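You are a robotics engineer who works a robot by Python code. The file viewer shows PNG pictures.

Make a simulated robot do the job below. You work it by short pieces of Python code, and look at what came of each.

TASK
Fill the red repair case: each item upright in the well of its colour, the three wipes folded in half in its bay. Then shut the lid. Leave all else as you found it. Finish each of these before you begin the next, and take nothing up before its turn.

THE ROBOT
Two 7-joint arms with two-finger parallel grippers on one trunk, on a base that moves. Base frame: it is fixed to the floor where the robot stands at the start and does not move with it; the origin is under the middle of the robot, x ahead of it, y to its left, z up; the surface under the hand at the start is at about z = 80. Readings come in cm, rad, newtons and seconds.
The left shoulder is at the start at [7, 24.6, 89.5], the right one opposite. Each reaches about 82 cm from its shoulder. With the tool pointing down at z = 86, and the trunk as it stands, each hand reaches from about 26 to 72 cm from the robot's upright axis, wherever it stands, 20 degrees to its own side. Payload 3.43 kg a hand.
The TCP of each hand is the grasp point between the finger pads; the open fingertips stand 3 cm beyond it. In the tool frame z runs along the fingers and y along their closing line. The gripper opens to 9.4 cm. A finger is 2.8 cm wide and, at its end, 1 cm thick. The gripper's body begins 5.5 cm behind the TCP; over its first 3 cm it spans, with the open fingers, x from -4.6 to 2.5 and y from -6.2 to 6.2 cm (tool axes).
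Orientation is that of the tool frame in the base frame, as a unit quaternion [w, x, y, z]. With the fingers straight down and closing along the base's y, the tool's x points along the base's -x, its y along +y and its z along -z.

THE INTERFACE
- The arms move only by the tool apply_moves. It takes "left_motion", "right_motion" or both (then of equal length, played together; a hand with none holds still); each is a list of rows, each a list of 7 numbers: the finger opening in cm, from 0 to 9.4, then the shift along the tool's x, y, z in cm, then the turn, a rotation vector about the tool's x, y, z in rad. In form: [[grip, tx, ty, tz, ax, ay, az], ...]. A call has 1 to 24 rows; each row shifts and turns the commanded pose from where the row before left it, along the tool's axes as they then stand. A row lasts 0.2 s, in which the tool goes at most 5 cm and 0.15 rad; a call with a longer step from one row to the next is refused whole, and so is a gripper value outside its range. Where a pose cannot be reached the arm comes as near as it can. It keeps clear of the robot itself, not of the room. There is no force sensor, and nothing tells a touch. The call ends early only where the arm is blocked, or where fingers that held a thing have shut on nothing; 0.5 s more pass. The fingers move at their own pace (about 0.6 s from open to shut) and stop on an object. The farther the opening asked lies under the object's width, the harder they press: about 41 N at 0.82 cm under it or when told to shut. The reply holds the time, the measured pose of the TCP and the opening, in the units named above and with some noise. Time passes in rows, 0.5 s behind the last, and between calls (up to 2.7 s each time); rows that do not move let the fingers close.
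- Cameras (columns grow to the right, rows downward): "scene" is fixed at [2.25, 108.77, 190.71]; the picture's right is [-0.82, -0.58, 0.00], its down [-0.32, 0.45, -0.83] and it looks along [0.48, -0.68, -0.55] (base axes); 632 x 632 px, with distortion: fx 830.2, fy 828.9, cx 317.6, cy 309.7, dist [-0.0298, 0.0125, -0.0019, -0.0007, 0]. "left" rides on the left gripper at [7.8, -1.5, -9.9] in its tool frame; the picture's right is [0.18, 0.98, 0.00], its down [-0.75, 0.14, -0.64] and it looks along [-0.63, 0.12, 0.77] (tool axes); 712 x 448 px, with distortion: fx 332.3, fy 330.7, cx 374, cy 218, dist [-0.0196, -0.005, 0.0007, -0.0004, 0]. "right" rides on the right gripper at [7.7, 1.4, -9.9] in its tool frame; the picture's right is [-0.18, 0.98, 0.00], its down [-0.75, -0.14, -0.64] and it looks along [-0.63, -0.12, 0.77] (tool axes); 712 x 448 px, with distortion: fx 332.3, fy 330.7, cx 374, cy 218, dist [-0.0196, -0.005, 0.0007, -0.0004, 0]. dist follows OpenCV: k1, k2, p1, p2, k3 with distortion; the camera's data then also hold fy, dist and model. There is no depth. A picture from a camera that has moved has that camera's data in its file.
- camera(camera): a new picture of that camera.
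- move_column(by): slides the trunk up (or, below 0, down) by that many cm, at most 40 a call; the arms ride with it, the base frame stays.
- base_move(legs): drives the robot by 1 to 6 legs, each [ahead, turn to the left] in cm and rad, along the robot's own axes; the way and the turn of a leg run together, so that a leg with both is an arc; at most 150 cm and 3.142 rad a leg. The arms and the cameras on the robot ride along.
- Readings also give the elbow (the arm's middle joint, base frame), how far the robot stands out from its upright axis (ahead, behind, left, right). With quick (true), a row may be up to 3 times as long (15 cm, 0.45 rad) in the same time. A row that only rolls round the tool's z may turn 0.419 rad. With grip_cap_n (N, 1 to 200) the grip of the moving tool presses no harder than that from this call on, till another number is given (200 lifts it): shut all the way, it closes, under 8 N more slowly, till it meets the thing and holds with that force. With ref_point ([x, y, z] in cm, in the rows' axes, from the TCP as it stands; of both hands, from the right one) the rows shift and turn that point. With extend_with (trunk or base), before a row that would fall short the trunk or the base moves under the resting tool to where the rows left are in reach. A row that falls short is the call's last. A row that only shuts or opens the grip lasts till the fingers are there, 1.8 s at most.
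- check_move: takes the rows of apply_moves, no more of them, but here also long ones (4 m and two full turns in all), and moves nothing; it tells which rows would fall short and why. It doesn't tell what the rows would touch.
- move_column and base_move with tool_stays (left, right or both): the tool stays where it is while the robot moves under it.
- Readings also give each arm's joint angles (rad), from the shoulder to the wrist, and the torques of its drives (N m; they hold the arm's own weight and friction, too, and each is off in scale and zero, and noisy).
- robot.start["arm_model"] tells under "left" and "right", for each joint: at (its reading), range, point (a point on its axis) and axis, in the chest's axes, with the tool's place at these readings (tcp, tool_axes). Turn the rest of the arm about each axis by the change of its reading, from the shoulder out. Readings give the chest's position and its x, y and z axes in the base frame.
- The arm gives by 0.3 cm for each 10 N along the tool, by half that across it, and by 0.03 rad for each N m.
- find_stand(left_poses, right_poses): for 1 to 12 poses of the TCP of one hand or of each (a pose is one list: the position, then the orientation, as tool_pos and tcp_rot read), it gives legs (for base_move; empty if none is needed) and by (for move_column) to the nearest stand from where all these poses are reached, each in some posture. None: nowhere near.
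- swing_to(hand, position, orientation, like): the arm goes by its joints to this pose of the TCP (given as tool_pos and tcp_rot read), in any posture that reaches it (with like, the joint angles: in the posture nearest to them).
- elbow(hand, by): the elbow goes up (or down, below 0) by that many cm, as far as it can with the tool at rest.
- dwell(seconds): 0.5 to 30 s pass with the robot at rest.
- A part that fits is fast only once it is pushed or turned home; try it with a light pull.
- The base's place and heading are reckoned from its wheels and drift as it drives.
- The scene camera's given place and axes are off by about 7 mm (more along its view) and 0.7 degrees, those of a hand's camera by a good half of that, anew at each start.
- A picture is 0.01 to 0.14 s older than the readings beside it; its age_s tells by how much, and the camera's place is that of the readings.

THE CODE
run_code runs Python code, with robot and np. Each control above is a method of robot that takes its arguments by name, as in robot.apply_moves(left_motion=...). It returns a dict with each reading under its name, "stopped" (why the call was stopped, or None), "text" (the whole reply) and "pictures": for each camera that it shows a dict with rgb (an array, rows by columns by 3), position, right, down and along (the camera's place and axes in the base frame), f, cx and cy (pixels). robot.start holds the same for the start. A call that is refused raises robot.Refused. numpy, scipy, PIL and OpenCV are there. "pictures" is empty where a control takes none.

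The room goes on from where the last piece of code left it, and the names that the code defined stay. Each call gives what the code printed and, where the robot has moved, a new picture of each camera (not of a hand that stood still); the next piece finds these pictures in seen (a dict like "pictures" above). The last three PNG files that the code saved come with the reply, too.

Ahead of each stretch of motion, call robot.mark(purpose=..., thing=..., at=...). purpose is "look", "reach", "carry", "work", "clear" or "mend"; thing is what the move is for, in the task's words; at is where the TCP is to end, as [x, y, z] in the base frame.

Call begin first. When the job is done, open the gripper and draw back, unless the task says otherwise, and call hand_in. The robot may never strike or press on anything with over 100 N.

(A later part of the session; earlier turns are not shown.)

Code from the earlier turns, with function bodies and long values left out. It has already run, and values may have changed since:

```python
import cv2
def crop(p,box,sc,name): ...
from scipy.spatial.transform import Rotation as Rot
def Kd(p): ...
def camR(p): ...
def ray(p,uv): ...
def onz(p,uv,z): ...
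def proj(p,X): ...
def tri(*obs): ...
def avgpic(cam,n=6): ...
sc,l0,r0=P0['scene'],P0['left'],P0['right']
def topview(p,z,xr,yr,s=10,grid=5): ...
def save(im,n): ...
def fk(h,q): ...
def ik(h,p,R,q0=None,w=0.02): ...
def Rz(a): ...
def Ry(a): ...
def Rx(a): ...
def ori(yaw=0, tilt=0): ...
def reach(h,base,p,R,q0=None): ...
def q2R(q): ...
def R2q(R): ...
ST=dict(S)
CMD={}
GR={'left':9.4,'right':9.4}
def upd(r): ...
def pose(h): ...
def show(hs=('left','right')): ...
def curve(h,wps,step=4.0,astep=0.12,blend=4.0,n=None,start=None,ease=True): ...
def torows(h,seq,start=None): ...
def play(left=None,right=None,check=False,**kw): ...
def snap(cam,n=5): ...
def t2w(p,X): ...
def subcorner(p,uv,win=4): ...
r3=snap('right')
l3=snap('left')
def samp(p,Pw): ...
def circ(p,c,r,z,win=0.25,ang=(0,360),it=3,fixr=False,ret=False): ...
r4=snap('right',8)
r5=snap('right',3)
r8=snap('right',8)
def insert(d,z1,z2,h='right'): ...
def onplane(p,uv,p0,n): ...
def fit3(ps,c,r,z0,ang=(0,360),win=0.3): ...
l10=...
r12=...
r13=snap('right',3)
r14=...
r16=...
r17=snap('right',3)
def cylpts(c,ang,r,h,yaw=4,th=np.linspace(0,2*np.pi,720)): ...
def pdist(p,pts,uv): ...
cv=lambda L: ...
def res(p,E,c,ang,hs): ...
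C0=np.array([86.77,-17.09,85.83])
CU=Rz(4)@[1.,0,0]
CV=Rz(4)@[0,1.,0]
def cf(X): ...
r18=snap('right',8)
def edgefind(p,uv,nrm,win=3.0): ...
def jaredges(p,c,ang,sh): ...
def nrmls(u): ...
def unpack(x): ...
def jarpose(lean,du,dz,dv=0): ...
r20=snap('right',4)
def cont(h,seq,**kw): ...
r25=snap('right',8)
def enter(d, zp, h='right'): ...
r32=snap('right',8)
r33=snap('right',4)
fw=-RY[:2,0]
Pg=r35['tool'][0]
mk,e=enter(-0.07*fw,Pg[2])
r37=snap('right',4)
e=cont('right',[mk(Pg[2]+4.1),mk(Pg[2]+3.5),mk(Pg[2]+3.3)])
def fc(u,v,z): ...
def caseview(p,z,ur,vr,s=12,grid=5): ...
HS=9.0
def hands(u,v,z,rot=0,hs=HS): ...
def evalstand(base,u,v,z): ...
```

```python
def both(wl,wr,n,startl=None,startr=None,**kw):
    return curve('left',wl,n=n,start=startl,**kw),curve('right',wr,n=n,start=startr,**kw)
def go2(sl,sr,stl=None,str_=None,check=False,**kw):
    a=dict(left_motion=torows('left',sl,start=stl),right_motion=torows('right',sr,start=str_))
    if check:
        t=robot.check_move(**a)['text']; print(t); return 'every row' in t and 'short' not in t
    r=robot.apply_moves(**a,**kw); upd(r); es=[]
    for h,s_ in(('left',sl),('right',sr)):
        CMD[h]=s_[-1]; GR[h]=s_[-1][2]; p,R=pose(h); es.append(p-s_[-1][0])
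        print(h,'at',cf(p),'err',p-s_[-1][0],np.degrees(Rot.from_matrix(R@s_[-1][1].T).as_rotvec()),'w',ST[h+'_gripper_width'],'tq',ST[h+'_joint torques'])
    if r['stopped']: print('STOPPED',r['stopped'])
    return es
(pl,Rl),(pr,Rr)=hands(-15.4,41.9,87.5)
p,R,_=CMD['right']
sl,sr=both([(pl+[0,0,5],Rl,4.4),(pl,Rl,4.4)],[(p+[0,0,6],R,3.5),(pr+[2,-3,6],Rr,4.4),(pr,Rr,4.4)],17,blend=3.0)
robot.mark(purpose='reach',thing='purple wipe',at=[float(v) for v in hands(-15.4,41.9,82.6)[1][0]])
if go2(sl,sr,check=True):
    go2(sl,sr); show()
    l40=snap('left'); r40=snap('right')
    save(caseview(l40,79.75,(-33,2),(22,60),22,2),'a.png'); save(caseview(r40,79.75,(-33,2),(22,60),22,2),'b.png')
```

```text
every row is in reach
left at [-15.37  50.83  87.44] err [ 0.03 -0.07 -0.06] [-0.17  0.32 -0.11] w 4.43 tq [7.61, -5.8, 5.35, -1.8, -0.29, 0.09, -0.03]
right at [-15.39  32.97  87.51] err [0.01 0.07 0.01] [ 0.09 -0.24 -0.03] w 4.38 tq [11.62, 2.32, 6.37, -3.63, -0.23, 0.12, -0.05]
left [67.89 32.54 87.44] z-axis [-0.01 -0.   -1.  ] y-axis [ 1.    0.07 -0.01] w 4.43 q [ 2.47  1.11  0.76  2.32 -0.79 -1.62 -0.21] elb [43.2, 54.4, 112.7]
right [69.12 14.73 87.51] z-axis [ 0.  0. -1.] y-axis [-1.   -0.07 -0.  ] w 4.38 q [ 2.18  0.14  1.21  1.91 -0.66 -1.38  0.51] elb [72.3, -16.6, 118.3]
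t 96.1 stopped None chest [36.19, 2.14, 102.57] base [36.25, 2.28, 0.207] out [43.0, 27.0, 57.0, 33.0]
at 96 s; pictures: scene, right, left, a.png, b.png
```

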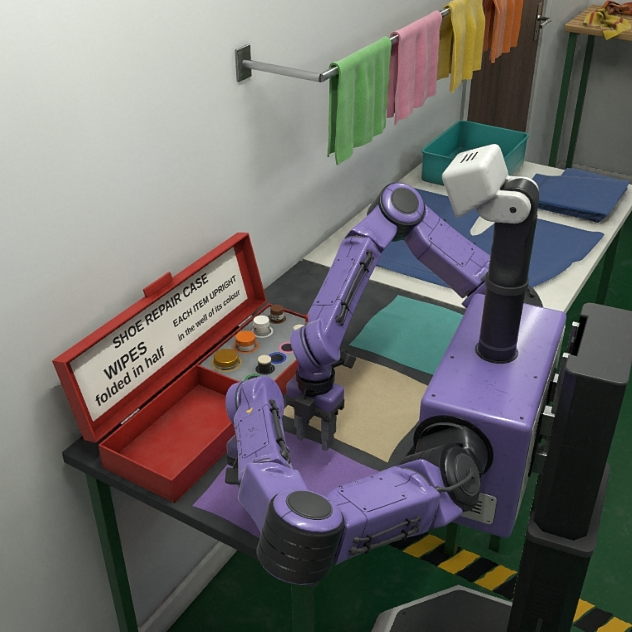

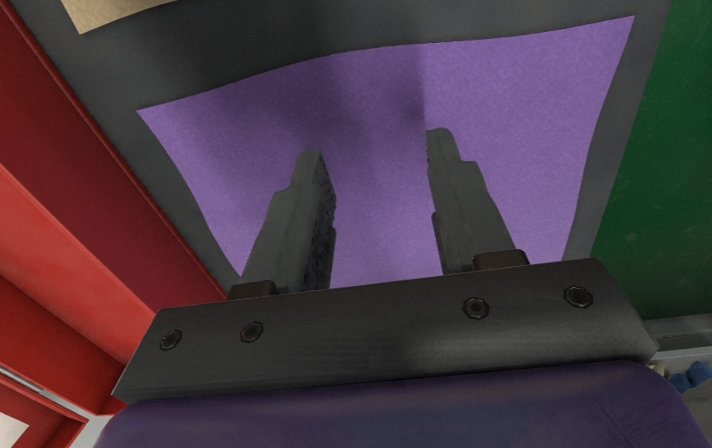

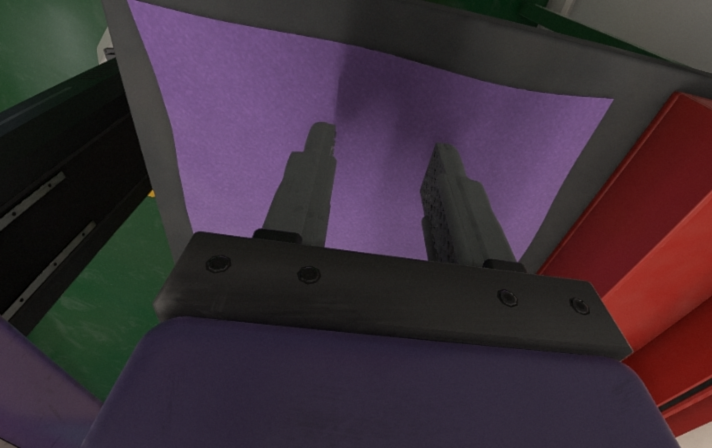

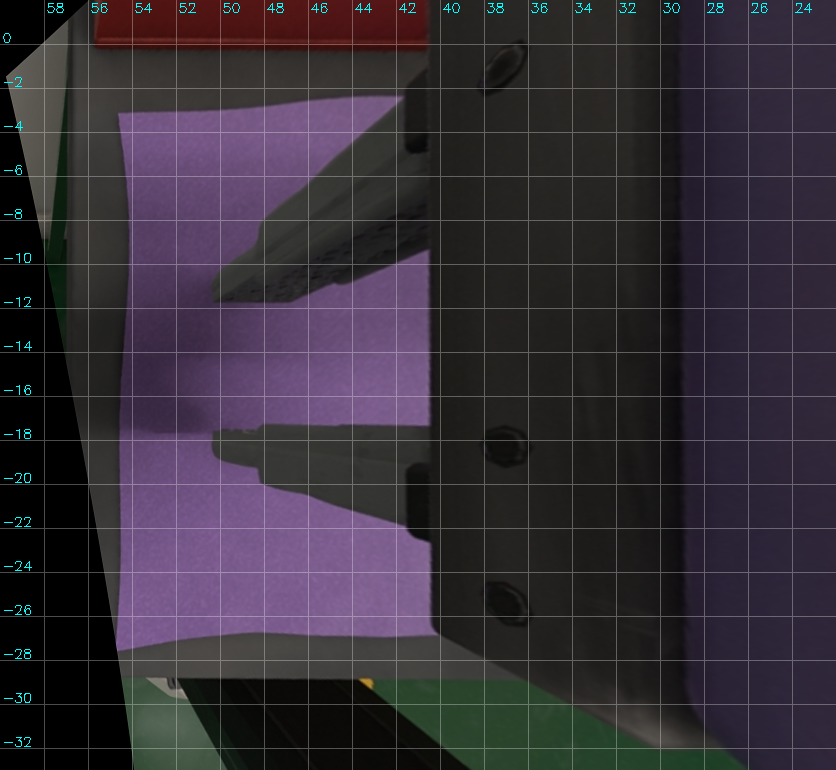

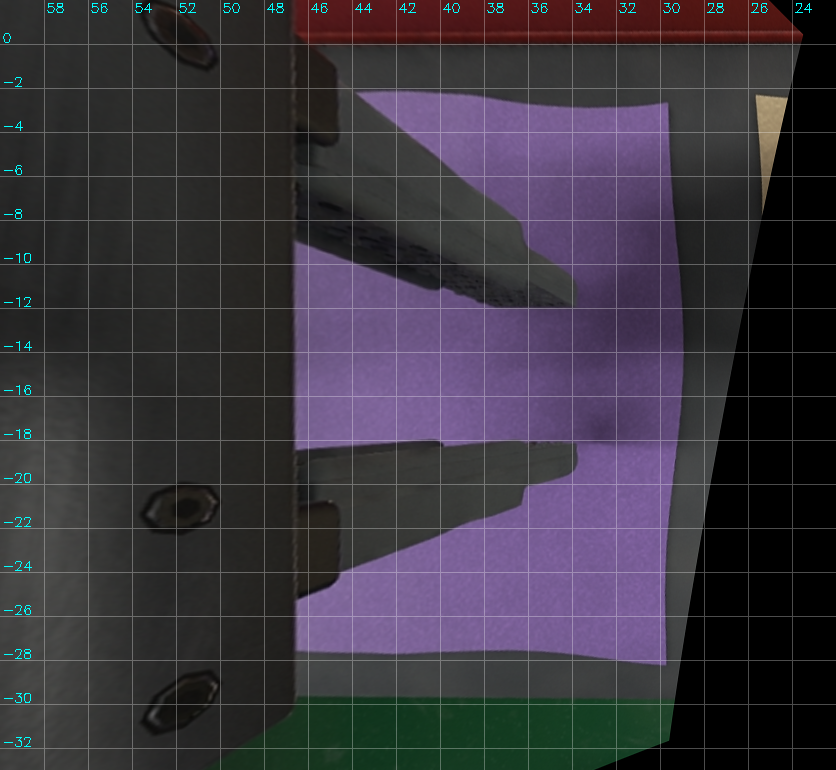

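```python
def cst(h): return (CMD[h][0],CMD[h][1])
def seq2(L,rot=0,hs=HS):
    sl=[];sr=[]
    for u,v,z,g in L:
        zl,zr=(z if np.ndim(z) else (z,z))
        a=hands(u,v,zl,rot,hs)[0]; b=hands(u,v,zr,rot,hs)[1]
        sl.append((a[0],a[1],g)); sr.append((b[0],b[1],g))
    return sl,sr
def run2(L,rot=0,hs=HS,check=False,**kw):
    sl,sr=seq2(L,rot,hs); return go2(sl,sr,cst('left'),cst('right'),check=check,**kw)
es=run2([(-15.35,41.9,z,4.4) for z in (86,84.3,83.3,82.75)])
l41=snap('left',3); r41=snap('right',3)
save(np.hstack([cv2.resize(p['rgb'][60:260,250:510],None,fx=3,fy=3,interpolation=cv2.INTER_CUBIC) for p in(l41,r41)]),'a.png')
```

```text
left at [-15.34  50.86  83.13] err [ 0.01 -0.04  0.38] [ 0.09 -0.24 -0.11] w 4.43 tq [5.31, -6.93, 3.45, 0.59, 0.02, 0.24, 0.0]
right at [-15.27  32.94  83.11] err [0.08 0.04 0.36] [ 0.25 -0.07 -0.03] w 4.38 tq [10.24, 0.68, 5.17, -1.5, 0.06, 0.21, -0.02]
at 98 s; pictures: scene, right, left, a.png
```

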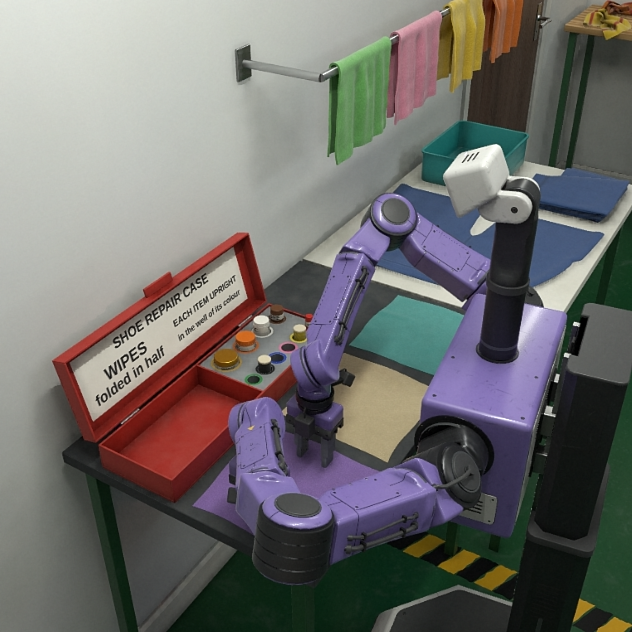

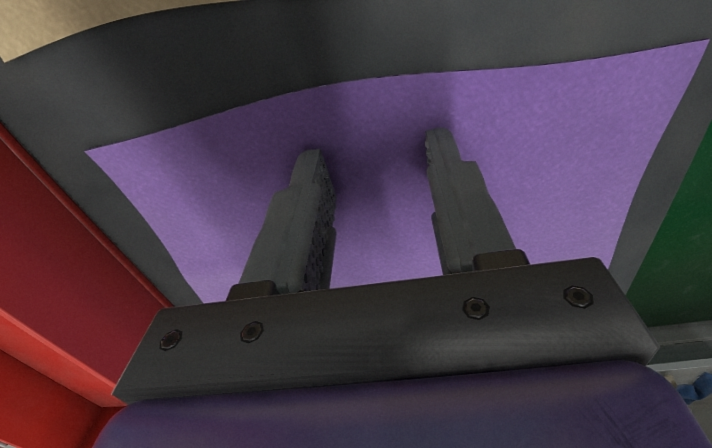

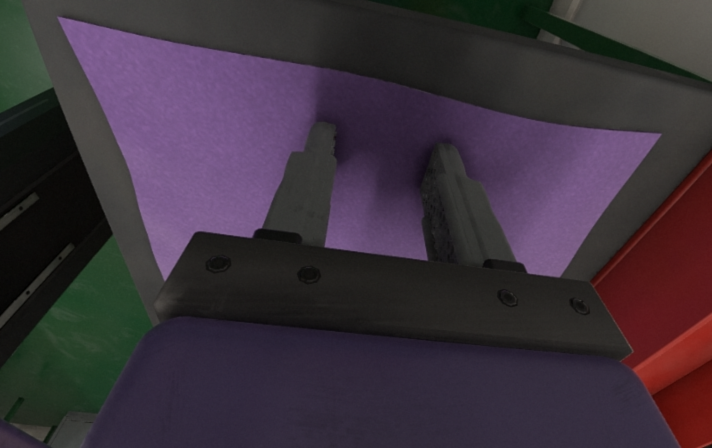

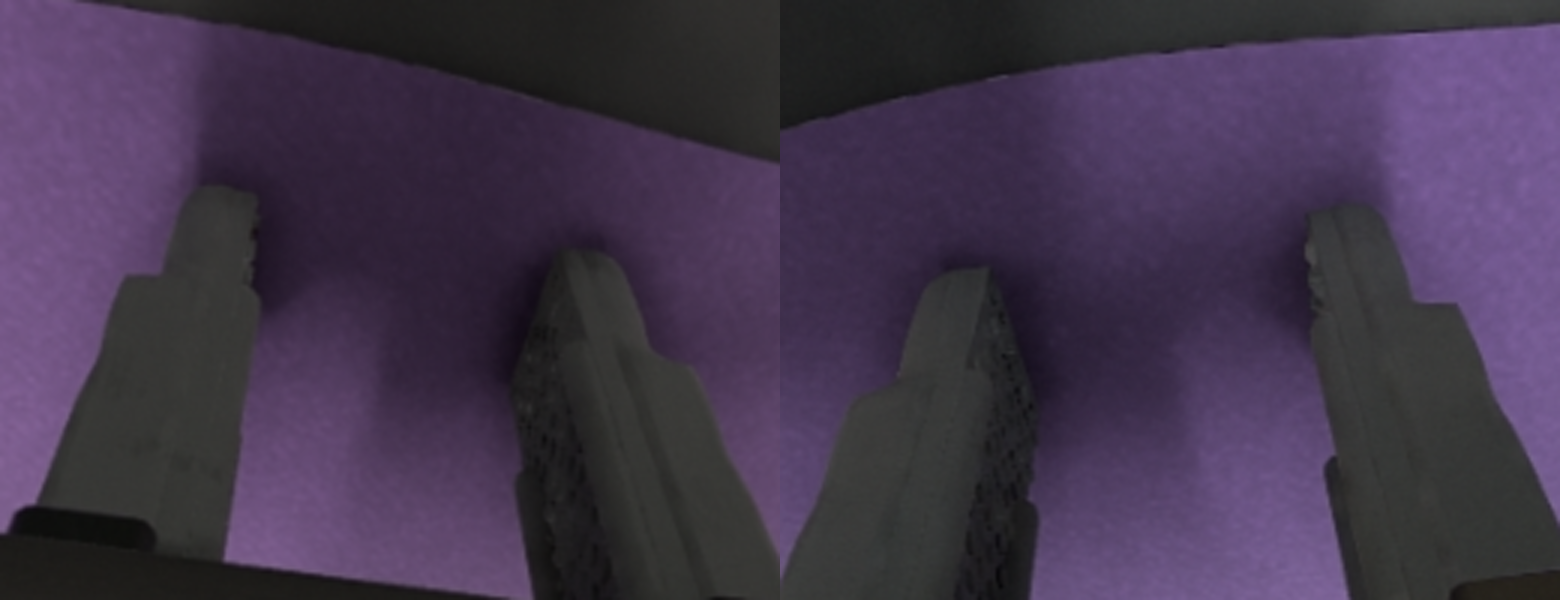

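```python
robot.mark(purpose='work',thing='purple wipe (pinch the fold)',at=[float(v) for v in hands(-15.35,41.9,83)[1][0]])
es=run2([(-15.35,41.9,82.93,4.4),(-15.35,41.9,82.93,0.0)],grip_cap_n=200)
def look2(name='a.png',box=(0,0,712,300),sc_=2):
    a=snap('left',3); b=snap('right',3)
    save(np.vstack([cv2.resize(p['rgb'][box[1]:box[3],box[0]:box[2]],None,fx=sc_,fy=sc_,interpolation=cv2.INTER_CUBIC) for p in(a,b)]),name); return a,b
l42,r42=look2()
```

```text
left at [-15.34  50.79  83.15] err [ 0.01 -0.11  0.22] [ 0.01 -0.16 -0.11] w 0.62 tq [5.67, -6.02, 4.13, -0.15, -0.05, 0.05, -0.11]
right at [-15.36  32.96  83.12] err [-0.01  0.06  0.19] [ 0.4   0.1  -0.11] w 0.21 tq [11.7, 2.54, 4.51, -2.11, -0.38, -0.34, -0.1]
at 99 s; pictures: scene, right, left, a.png
```

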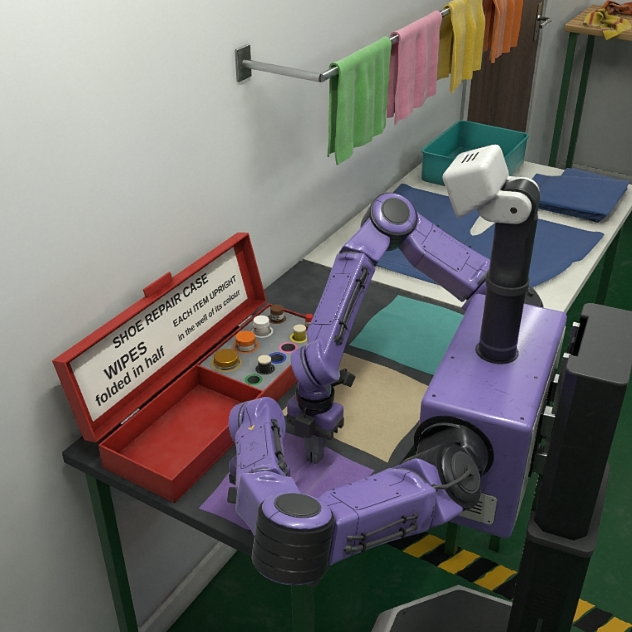

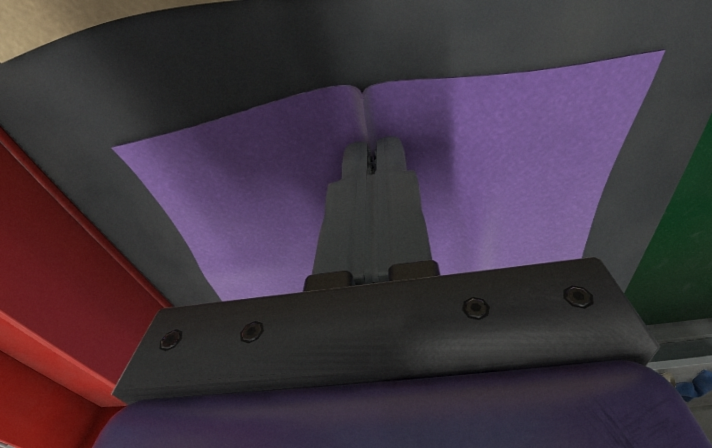

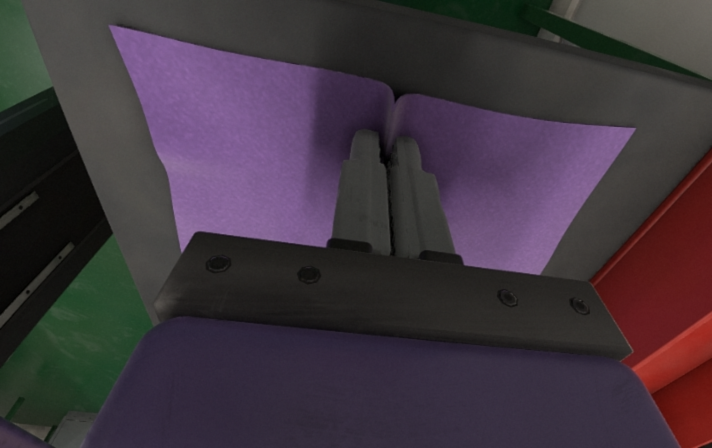

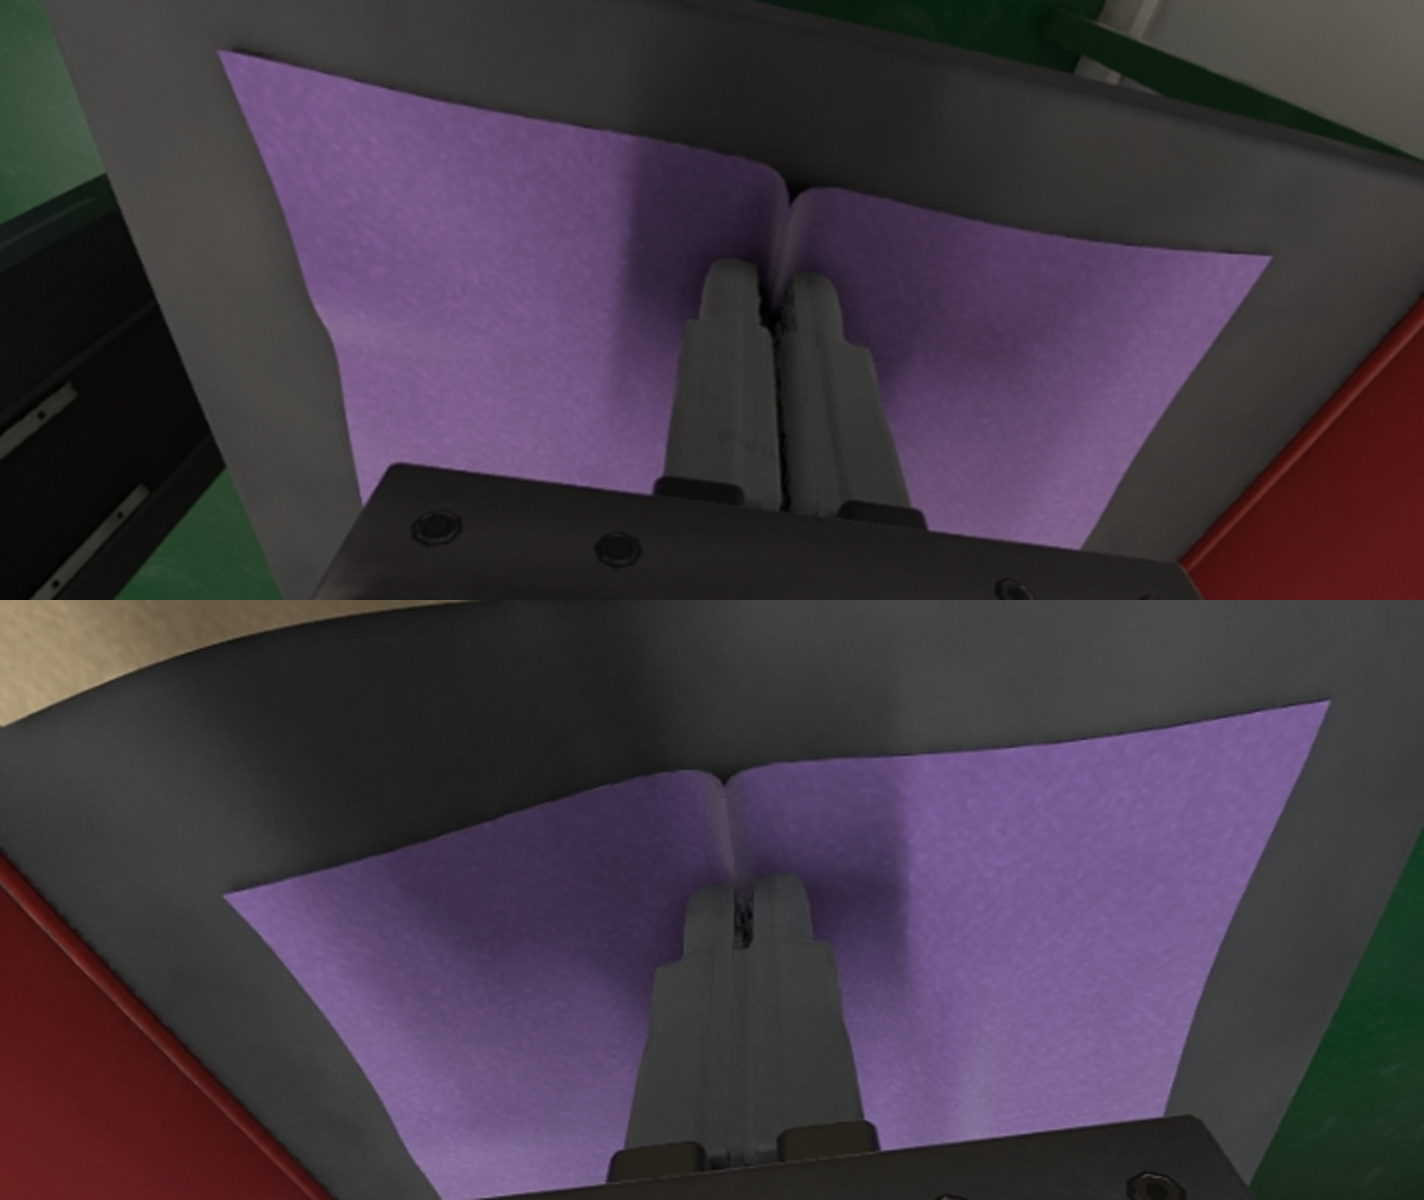

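```python
print('L before',cf(onz(l41,(59,17),80)),cf(onz(l41,(660,133),80)),'after',cf(onz(l42,(109,24.5),80)),cf(onz(l42,(635.5,128),80)))
print('R before',cf(onz(r41,(709,39.5),80)),cf(onz(r41,(85,150.5),80)),'after',cf(onz(r42,(665,49.5),80)),cf(onz(r42,(111,146.5),80)))
robot.mark(purpose='carry',thing='purple wipe',at=[float(v) for v in hands(13.3,41.1,84.5)[1][0]])
es=run2([(-15.35,41.9,z,0.0) for z in (83.6,85,87,89.5,92,94,95.3)])
l43,r43=look2()
```

```text
L before [-27.2   54.87  80.  ] [-3.59 54.78 80.  ] after [-25.49  54.82  80.  ] [-4.77 54.68 80.  ]
R before [-28.05  29.71  80.  ] [-2.91 29.63 80.  ] after [-26.65  29.89  80.  ] [-4.33 29.69 80.  ]
left at [-15.34  50.82  95.31] err [ 0.01 -0.08  0.01] [-0.16 -0.01 -0.11] w 0.27 tq [7.5, -7.44, 5.35, -5.15, -0.56, -0.36, -0.06]
right at [-15.23  32.93  95.38] err [0.12 0.04 0.08] [ 0.32  0.01 -0.03] w 0.21 tq [12.81, 3.54, 6.08, -4.63, -0.09, -0.42, 0.07]
at 101 s; pictures: scene, right, left, a.png
```

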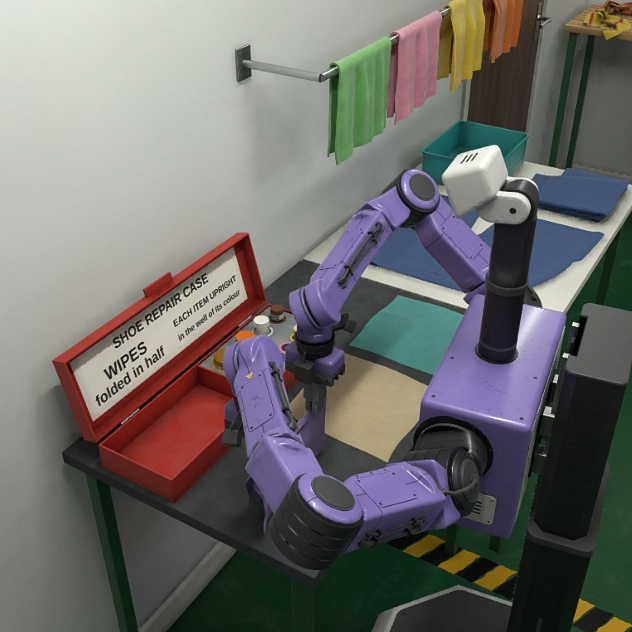

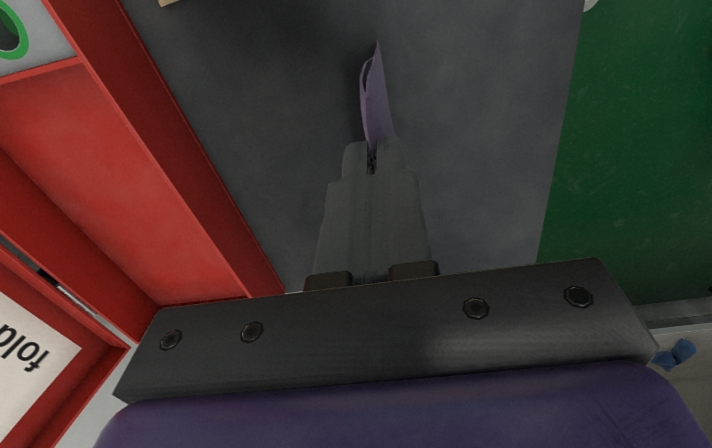

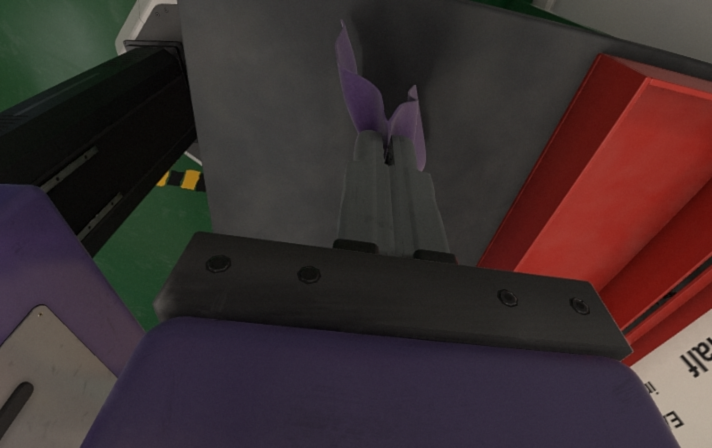

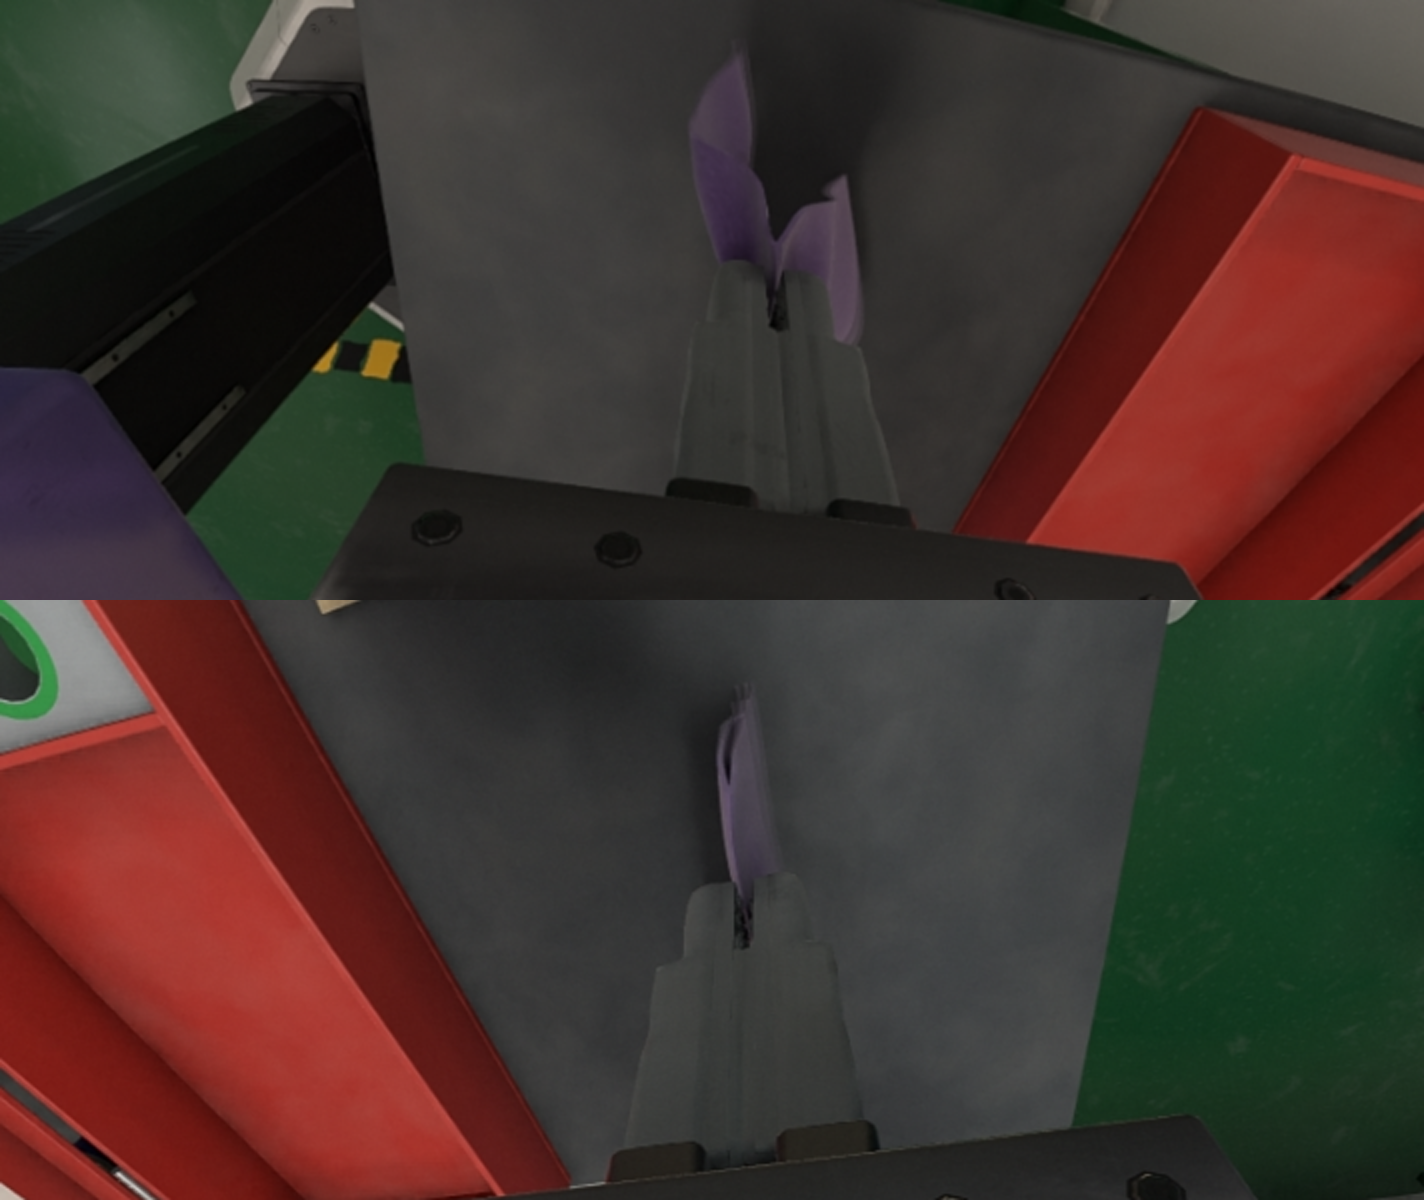

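```python
def sync():
    for h in('left','right'):
        p,R=pose(h); CMD[h]=(p,R,GR[h])
r=robot.base_move(legs=[[3.3,0]]); upd(r); sync(); show()
print(cf(pose('left')[0]),cf(pose('right')[0]))
VB=41.2
u0=cf(pose('left')[0])[0]; v0=(cf(pose('left')[0])[1]+cf(pose('right')[0])[1])/2
LAY=[(u0+1.5,v0-0.3,95.1,0),(u0+4.5,(v0+VB)/2,94.5,0),(-4.2,VB,93.6,0),(-1.2,VB,92.7,0),(1.5,VB,91.6,0),(4,VB,90.4,0),(6.2,VB,89.2,0),(8.1,VB,88,0),(9.6,VB,86.9,0),(10.8,VB,86.1,0),(11.8,VB,85.5,0),(12.6,VB,85.1,0),(13.2,VB,84.8,0)]
ok=run2(LAY,check=True)
if ok:
    run2(LAY); show(); l44,r44=look2()
```

```text
left [71.26 33.27 95.19] z-axis [-0. -0. -1.] y-axis [ 1.    0.07 -0.  ] w 0.27 q [ 2.67  1.07  0.8   2.25 -0.5  -1.8  -0.19] elb [44.8, 54.1, 115.4]
right [72.57 15.42 95.27] z-axis [-0.  0. -1.] y-axis [-1.   -0.07  0.  ] w 0.21 q [ 2.29  0.18  1.3   1.84 -0.44 -1.56  0.5 ] elb [73.6, -17.7, 121.0]
t 104.2 stopped None chest [39.55, 2.87, 102.42] base [38.97, 3.06, 0.208] out [43.0, 27.0, 57.0, 33.0]
[-11.96  51.32  95.19] [-11.9   33.42  95.27]
every row is in reach
left at [13.   50.03 84.93] err [-0.19 -0.18  0.13] [-0.08  0.08 -0.19] w 0.27 tq [15.52, 0.54, 4.92, -4.74, -0.86, -0.15, -0.05]
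right at [13.04 32.21 84.97] err [-0.16 -0.    0.17] [ 0.17 -0.32 -0.03] w 0.21 tq [18.83, 1.75, 5.51, -3.84, -0.35, -0.46, -0.09]
left [96.25 33.73 84.93] z-axis [-0. -0. -1.] y-axis [ 1.    0.07 -0.  ] w 0.27 q [ 1.94  0.42  0.96  1.16 -0.6  -1.57 -0.67] elb [64.8, 43.1, 110.8]
right [97.53 15.95 84.97] z-axis [ 0.01  0.   -1.  ] y-axis [-1.   -0.07 -0.01] w 0.21 q [ 1.82  0.01  1.14  0.94 -0.61 -1.66 -0.09] elb [78.5, -11.5, 108.6]
t 107.5 stopped None chest [39.36, 2.81, 102.49] base [38.96, 3.06, 0.208] out [68.0, 27.0, 42.0, 31.0]
at 108 s; pictures: scene, right, left, a.png
```

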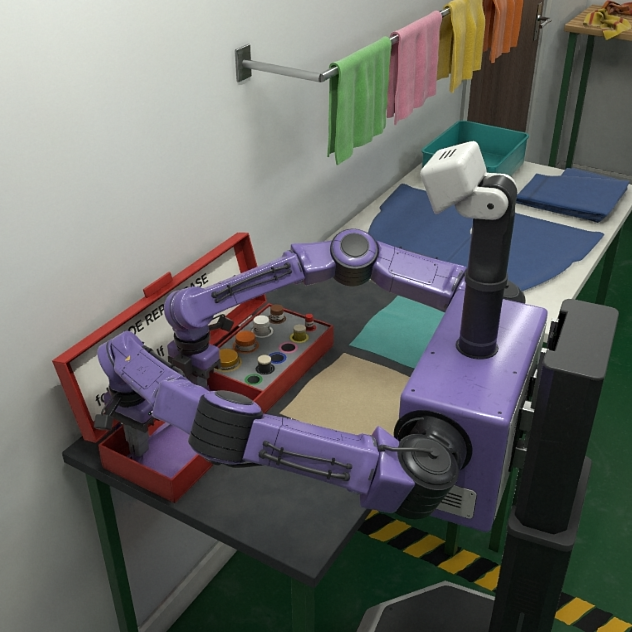

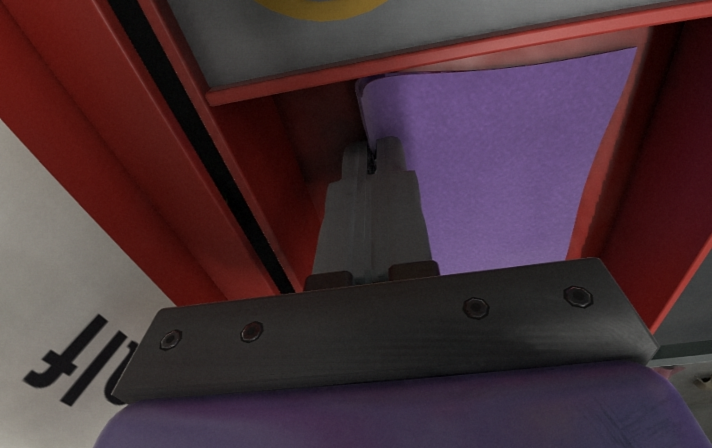

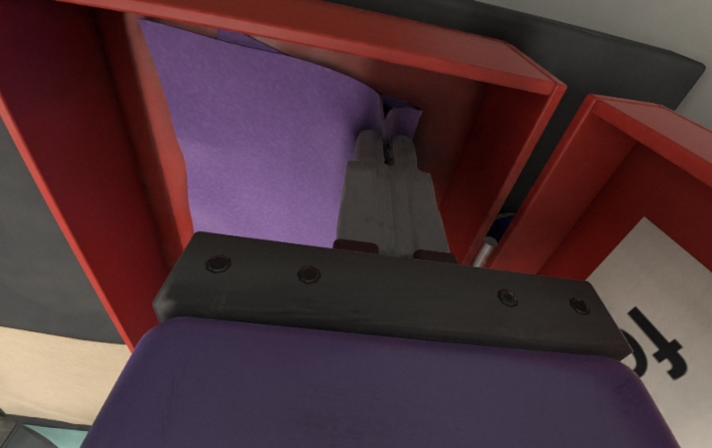

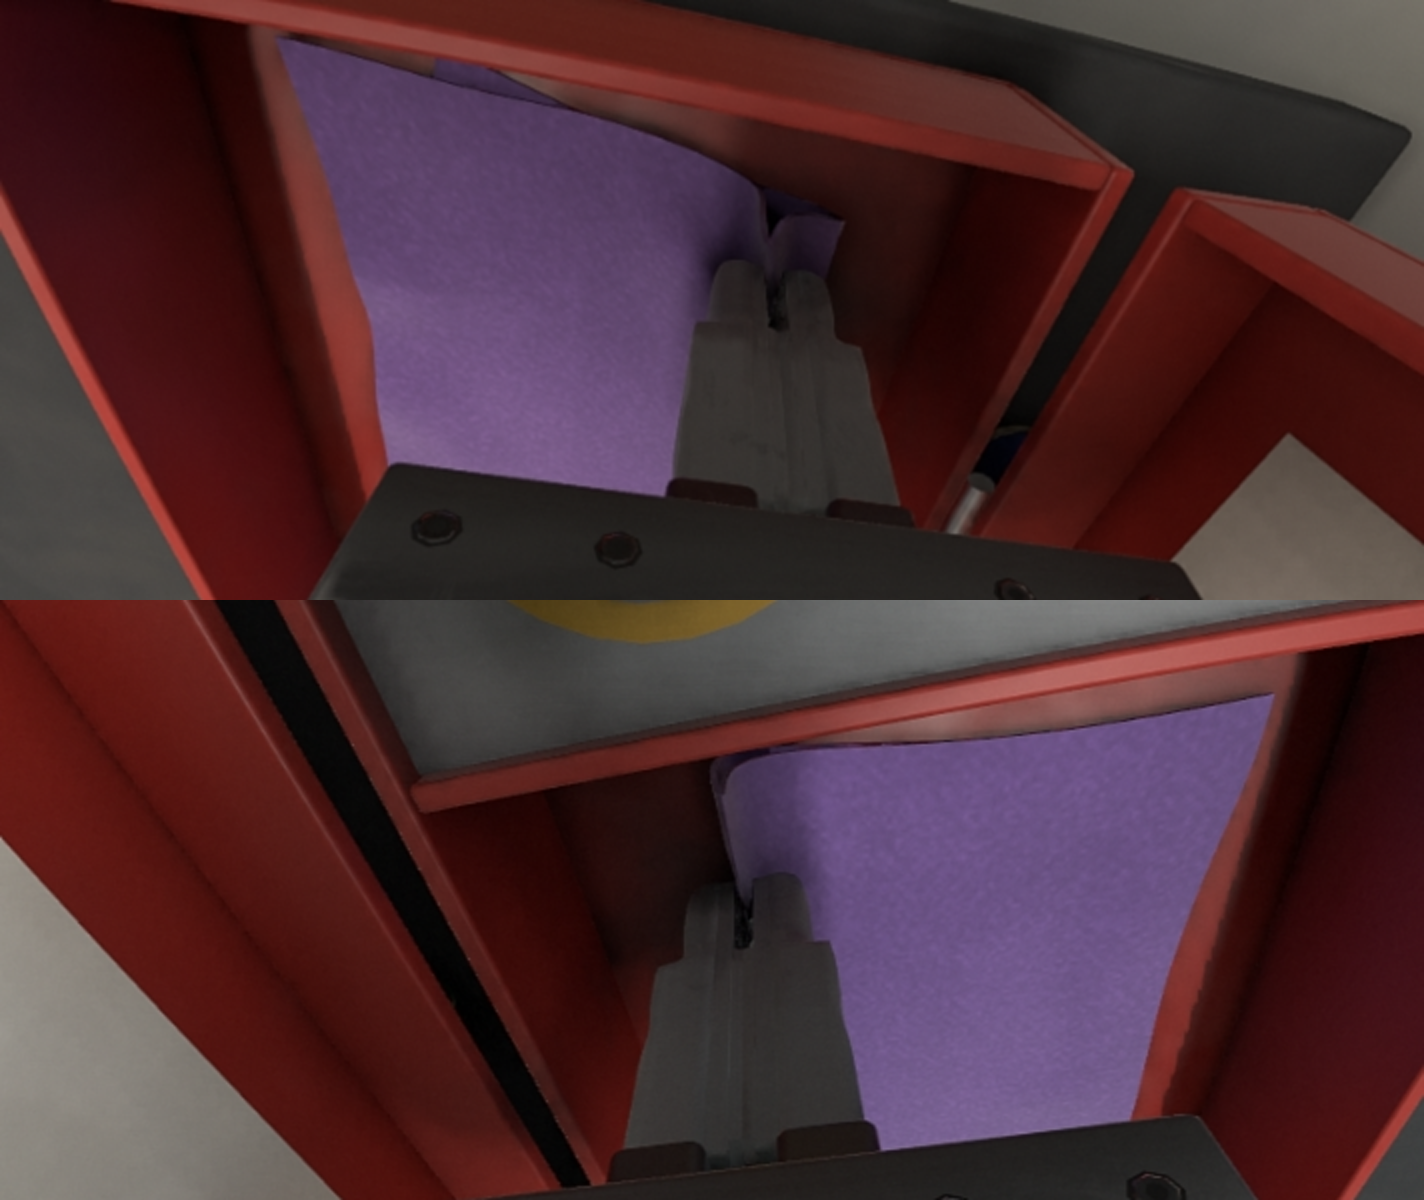

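```python
def enh(p,box,sc_,g=0.5):
    im=(255*(p['rgb'][box[1]:box[3],box[0]:box[2]]/255.)**g).astype(np.uint8)
    return cv2.resize(im,None,fx=sc_,fy=sc_,interpolation=cv2.INTER_CUBIC)
l45=snap('left',16); r45=snap('right',16)
save(np.hstack([enh(l45,(460,170,560,290),7),enh(r45,(90,0,330,300),2.8)]),'a.png')
rows=[]
for nm,p in(('r8',r8),('r12',r12),('r13',r13),('r14',r14),('r16',r16),('r17',r17),('r18',r18),('r20',r20),('r3',r3),('r4',r4),('r5',r5),('r25',r25),('r32',r32),('r33',r33),('l3',l3),('l10',l10),('l45',l45),('r45',r45),('r41',r41),('r43',r43),('sc',sc)):
    im=caseview(p,85.8,(16,19),(-2,58),22,0); im=(255*(im/255.)**0.5).astype(np.uint8); im=np.ascontiguousarray(im); cv2.putText(im,nm,(2,14),0,0.5,(0,255,255),1); rows.append(im)
save(np.vstack(rows),'b.png')
```

```text
at 108 s; pictures: a.png, b.png
```

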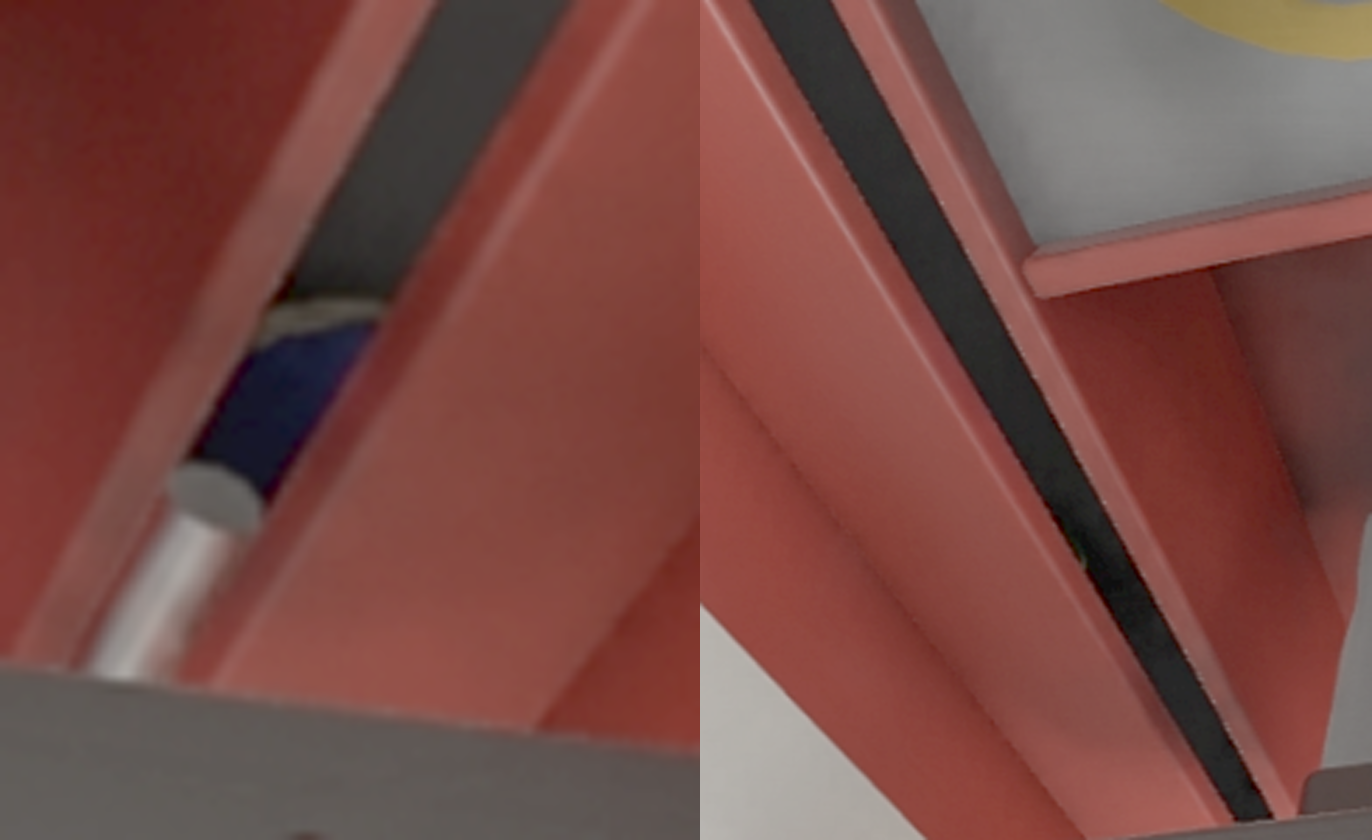

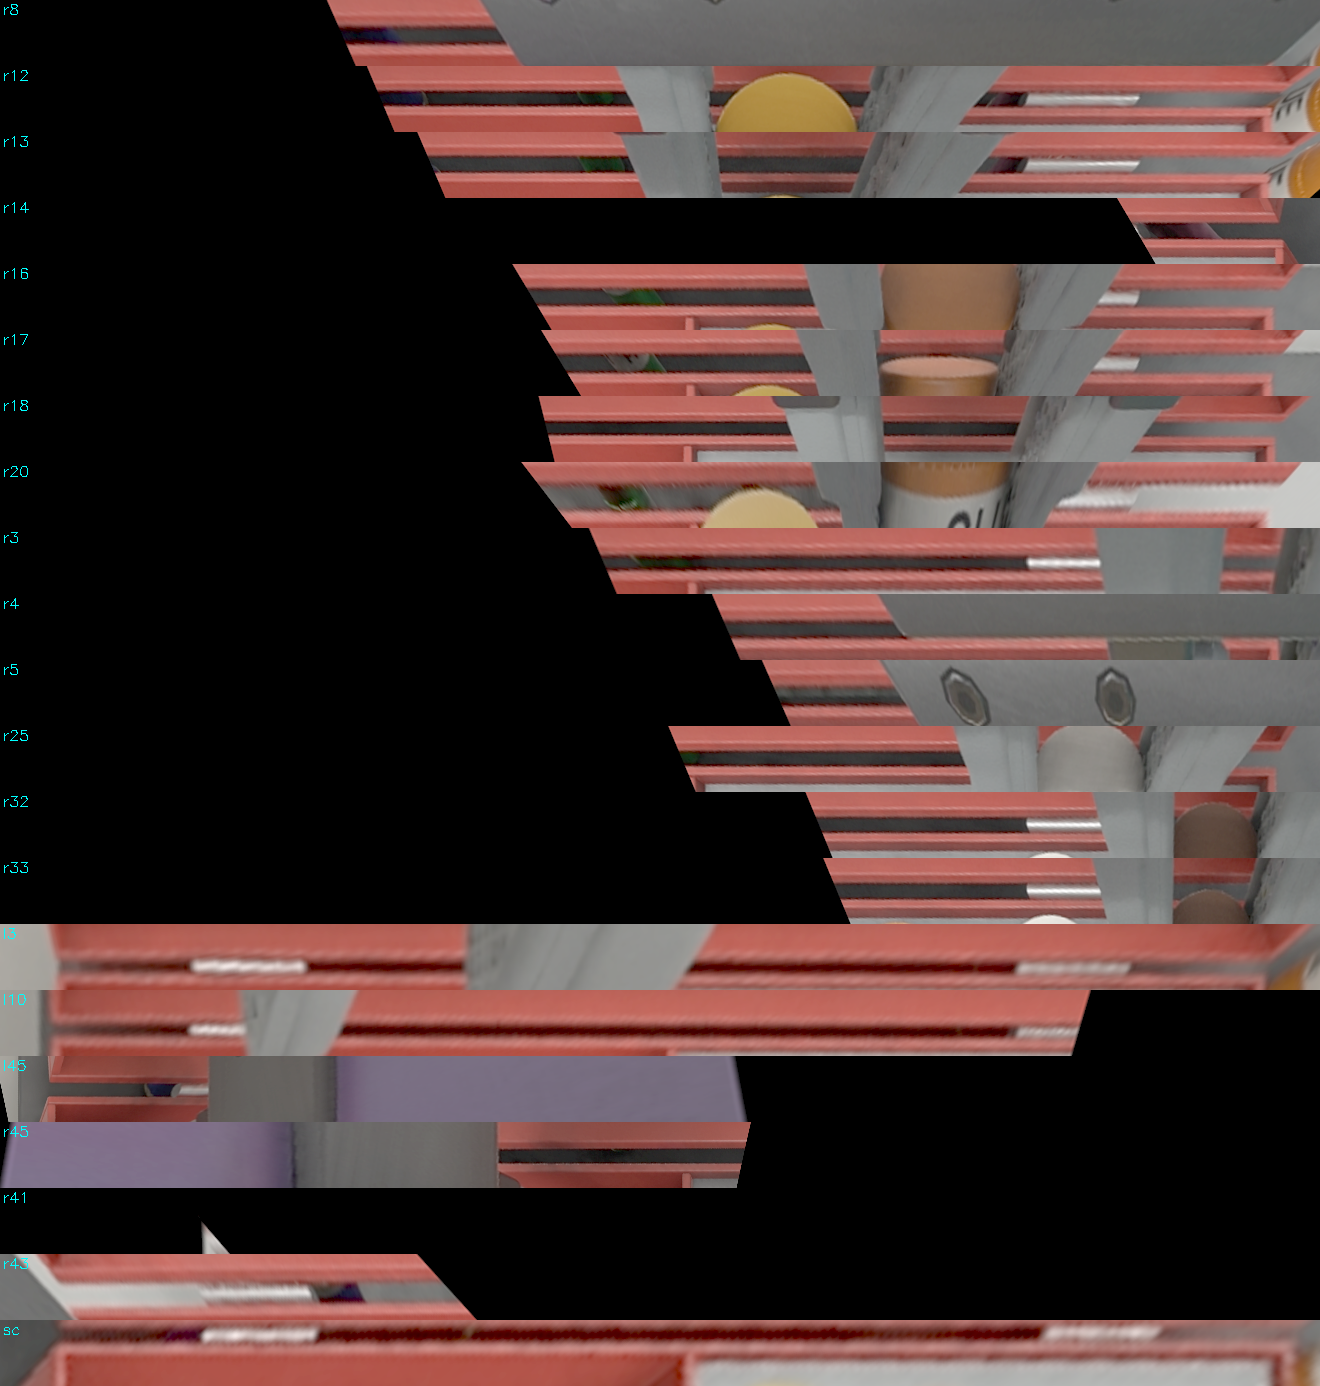

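```python
def tipseq(L,rot=0,hs=HS):
    sl=[];sr=[]
    for u,v,z,t,g in L:
        Rt=Rot.from_rotvec(CV*np.radians(t)).as_matrix()
        for (p,R),s_ in zip(hands(u,v,z,rot,hs),(sl,sr)):
            R2=Rt@R; s_.append((p-3*R2[:,2],R2,g))
    return sl,sr
def runtip(L,rot=0,hs=HS,check=False,**kw):
    sl,sr=tipseq(L,rot,hs); return go2(sl,sr,cst('left'),cst('right'),check=check,**kw)
BACK=[(12.8,VB,83.3,0,0),(11.3,VB,86.5,0,0),(8.8,VB,90,0,0),(5.5,VB,93.3,0,0),(1.8,VB,95.8,2,0),(-2.5,VB,97,5,0),(-7,41.4,97,9,0),(-11.5,41.6,96.3,13,0),(-16,41.8,95.2,17,0),(-20,41.9,93.8,21,0),(-22.8,41.9,92.6,24,0),(-23.8,41.9,91.7,25,0),(-23.2,41.9,90.9,25,0),(-21.8,41.9,89.8,26,0),(-20,41.9,88.2,27,0),(-18,41.9,86.3,28,0),(-16,41.9,84.5,29,0),(-14.3,41.9,83.1,30,0),(-13,41.9,82.2,30,0),(-12.2,41.9,81.7,30,0)]
robot.mark(purpose='mend',thing='purple wipe (back to the table, taken up too early)',at=[float(v) for v in tipseq(BACK)[1][-1][0]])
sl,sr=tipseq(BACK); print(np.abs(np.array(torows('left',sl,cst('left')))[:,1:4]).max(), max(np.linalg.norm(r[1:4]) for r in torows('left',sl,cst('left'))))
ok=runtip(BACK,check=True)
```

```text
4.273606720180464 4.66690475583121
every row is in reach
at 108 s; pictures: scene
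```

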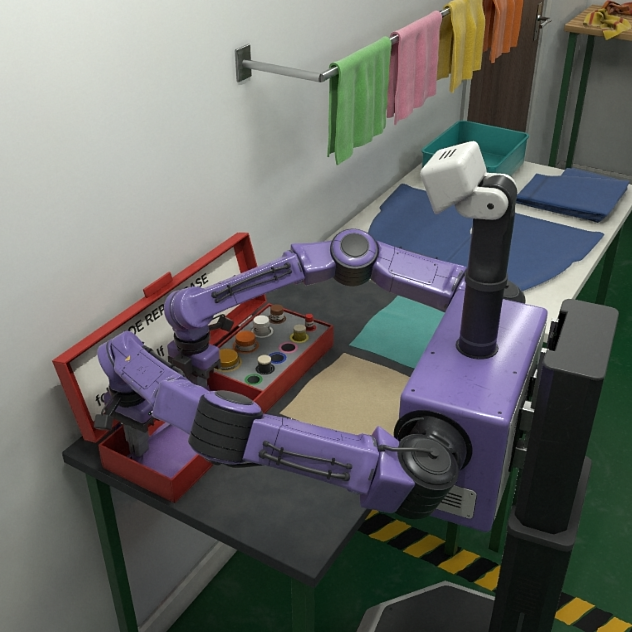

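```python
runtip(BACK[:11]); show(); l46,r46=look2()
```

```text
left at [-21.82  50.78  95.43] err [-0.23 -0.14  0.09] [-0.22 -0.4  -0.05] w 0.27 tq [5.82, -7.93, 4.65, -4.52, -0.06, -0.33, 0.01]
right at [-21.75  32.87  95.46] err [-0.17 -0.04  0.12] [ 0.32 -0.38  0.16] w 0.21 tq [11.25, 2.54, 5.86, -3.9, 0.3, -0.29, -0.03]
left [61.46 32.04 95.43] z-axis [-0.4  -0.03 -0.92] y-axis [ 0.91  0.06 -0.4 ] w 0.27 q [ 2.69  1.13  0.77  2.34 -0.02 -2.18  0.07] elb [43.8, 54.8, 114.4]
right [62.78 14.18 95.46] z-axis [-0.4  -0.02 -0.92] y-axis [-0.91 -0.07  0.4 ] w 0.21 q [ 2.21  0.21  1.37  1.92 -0.11 -1.53  0.48] elb [75.0, -18.0, 119.3]
t 110.3 stopped None chest [39.37, 2.8, 102.47] base [38.96, 3.06, 0.208] out [41.0, 27.0, 57.0, 34.0]
at 111 s; pictures: scene, right, left, a.png
```

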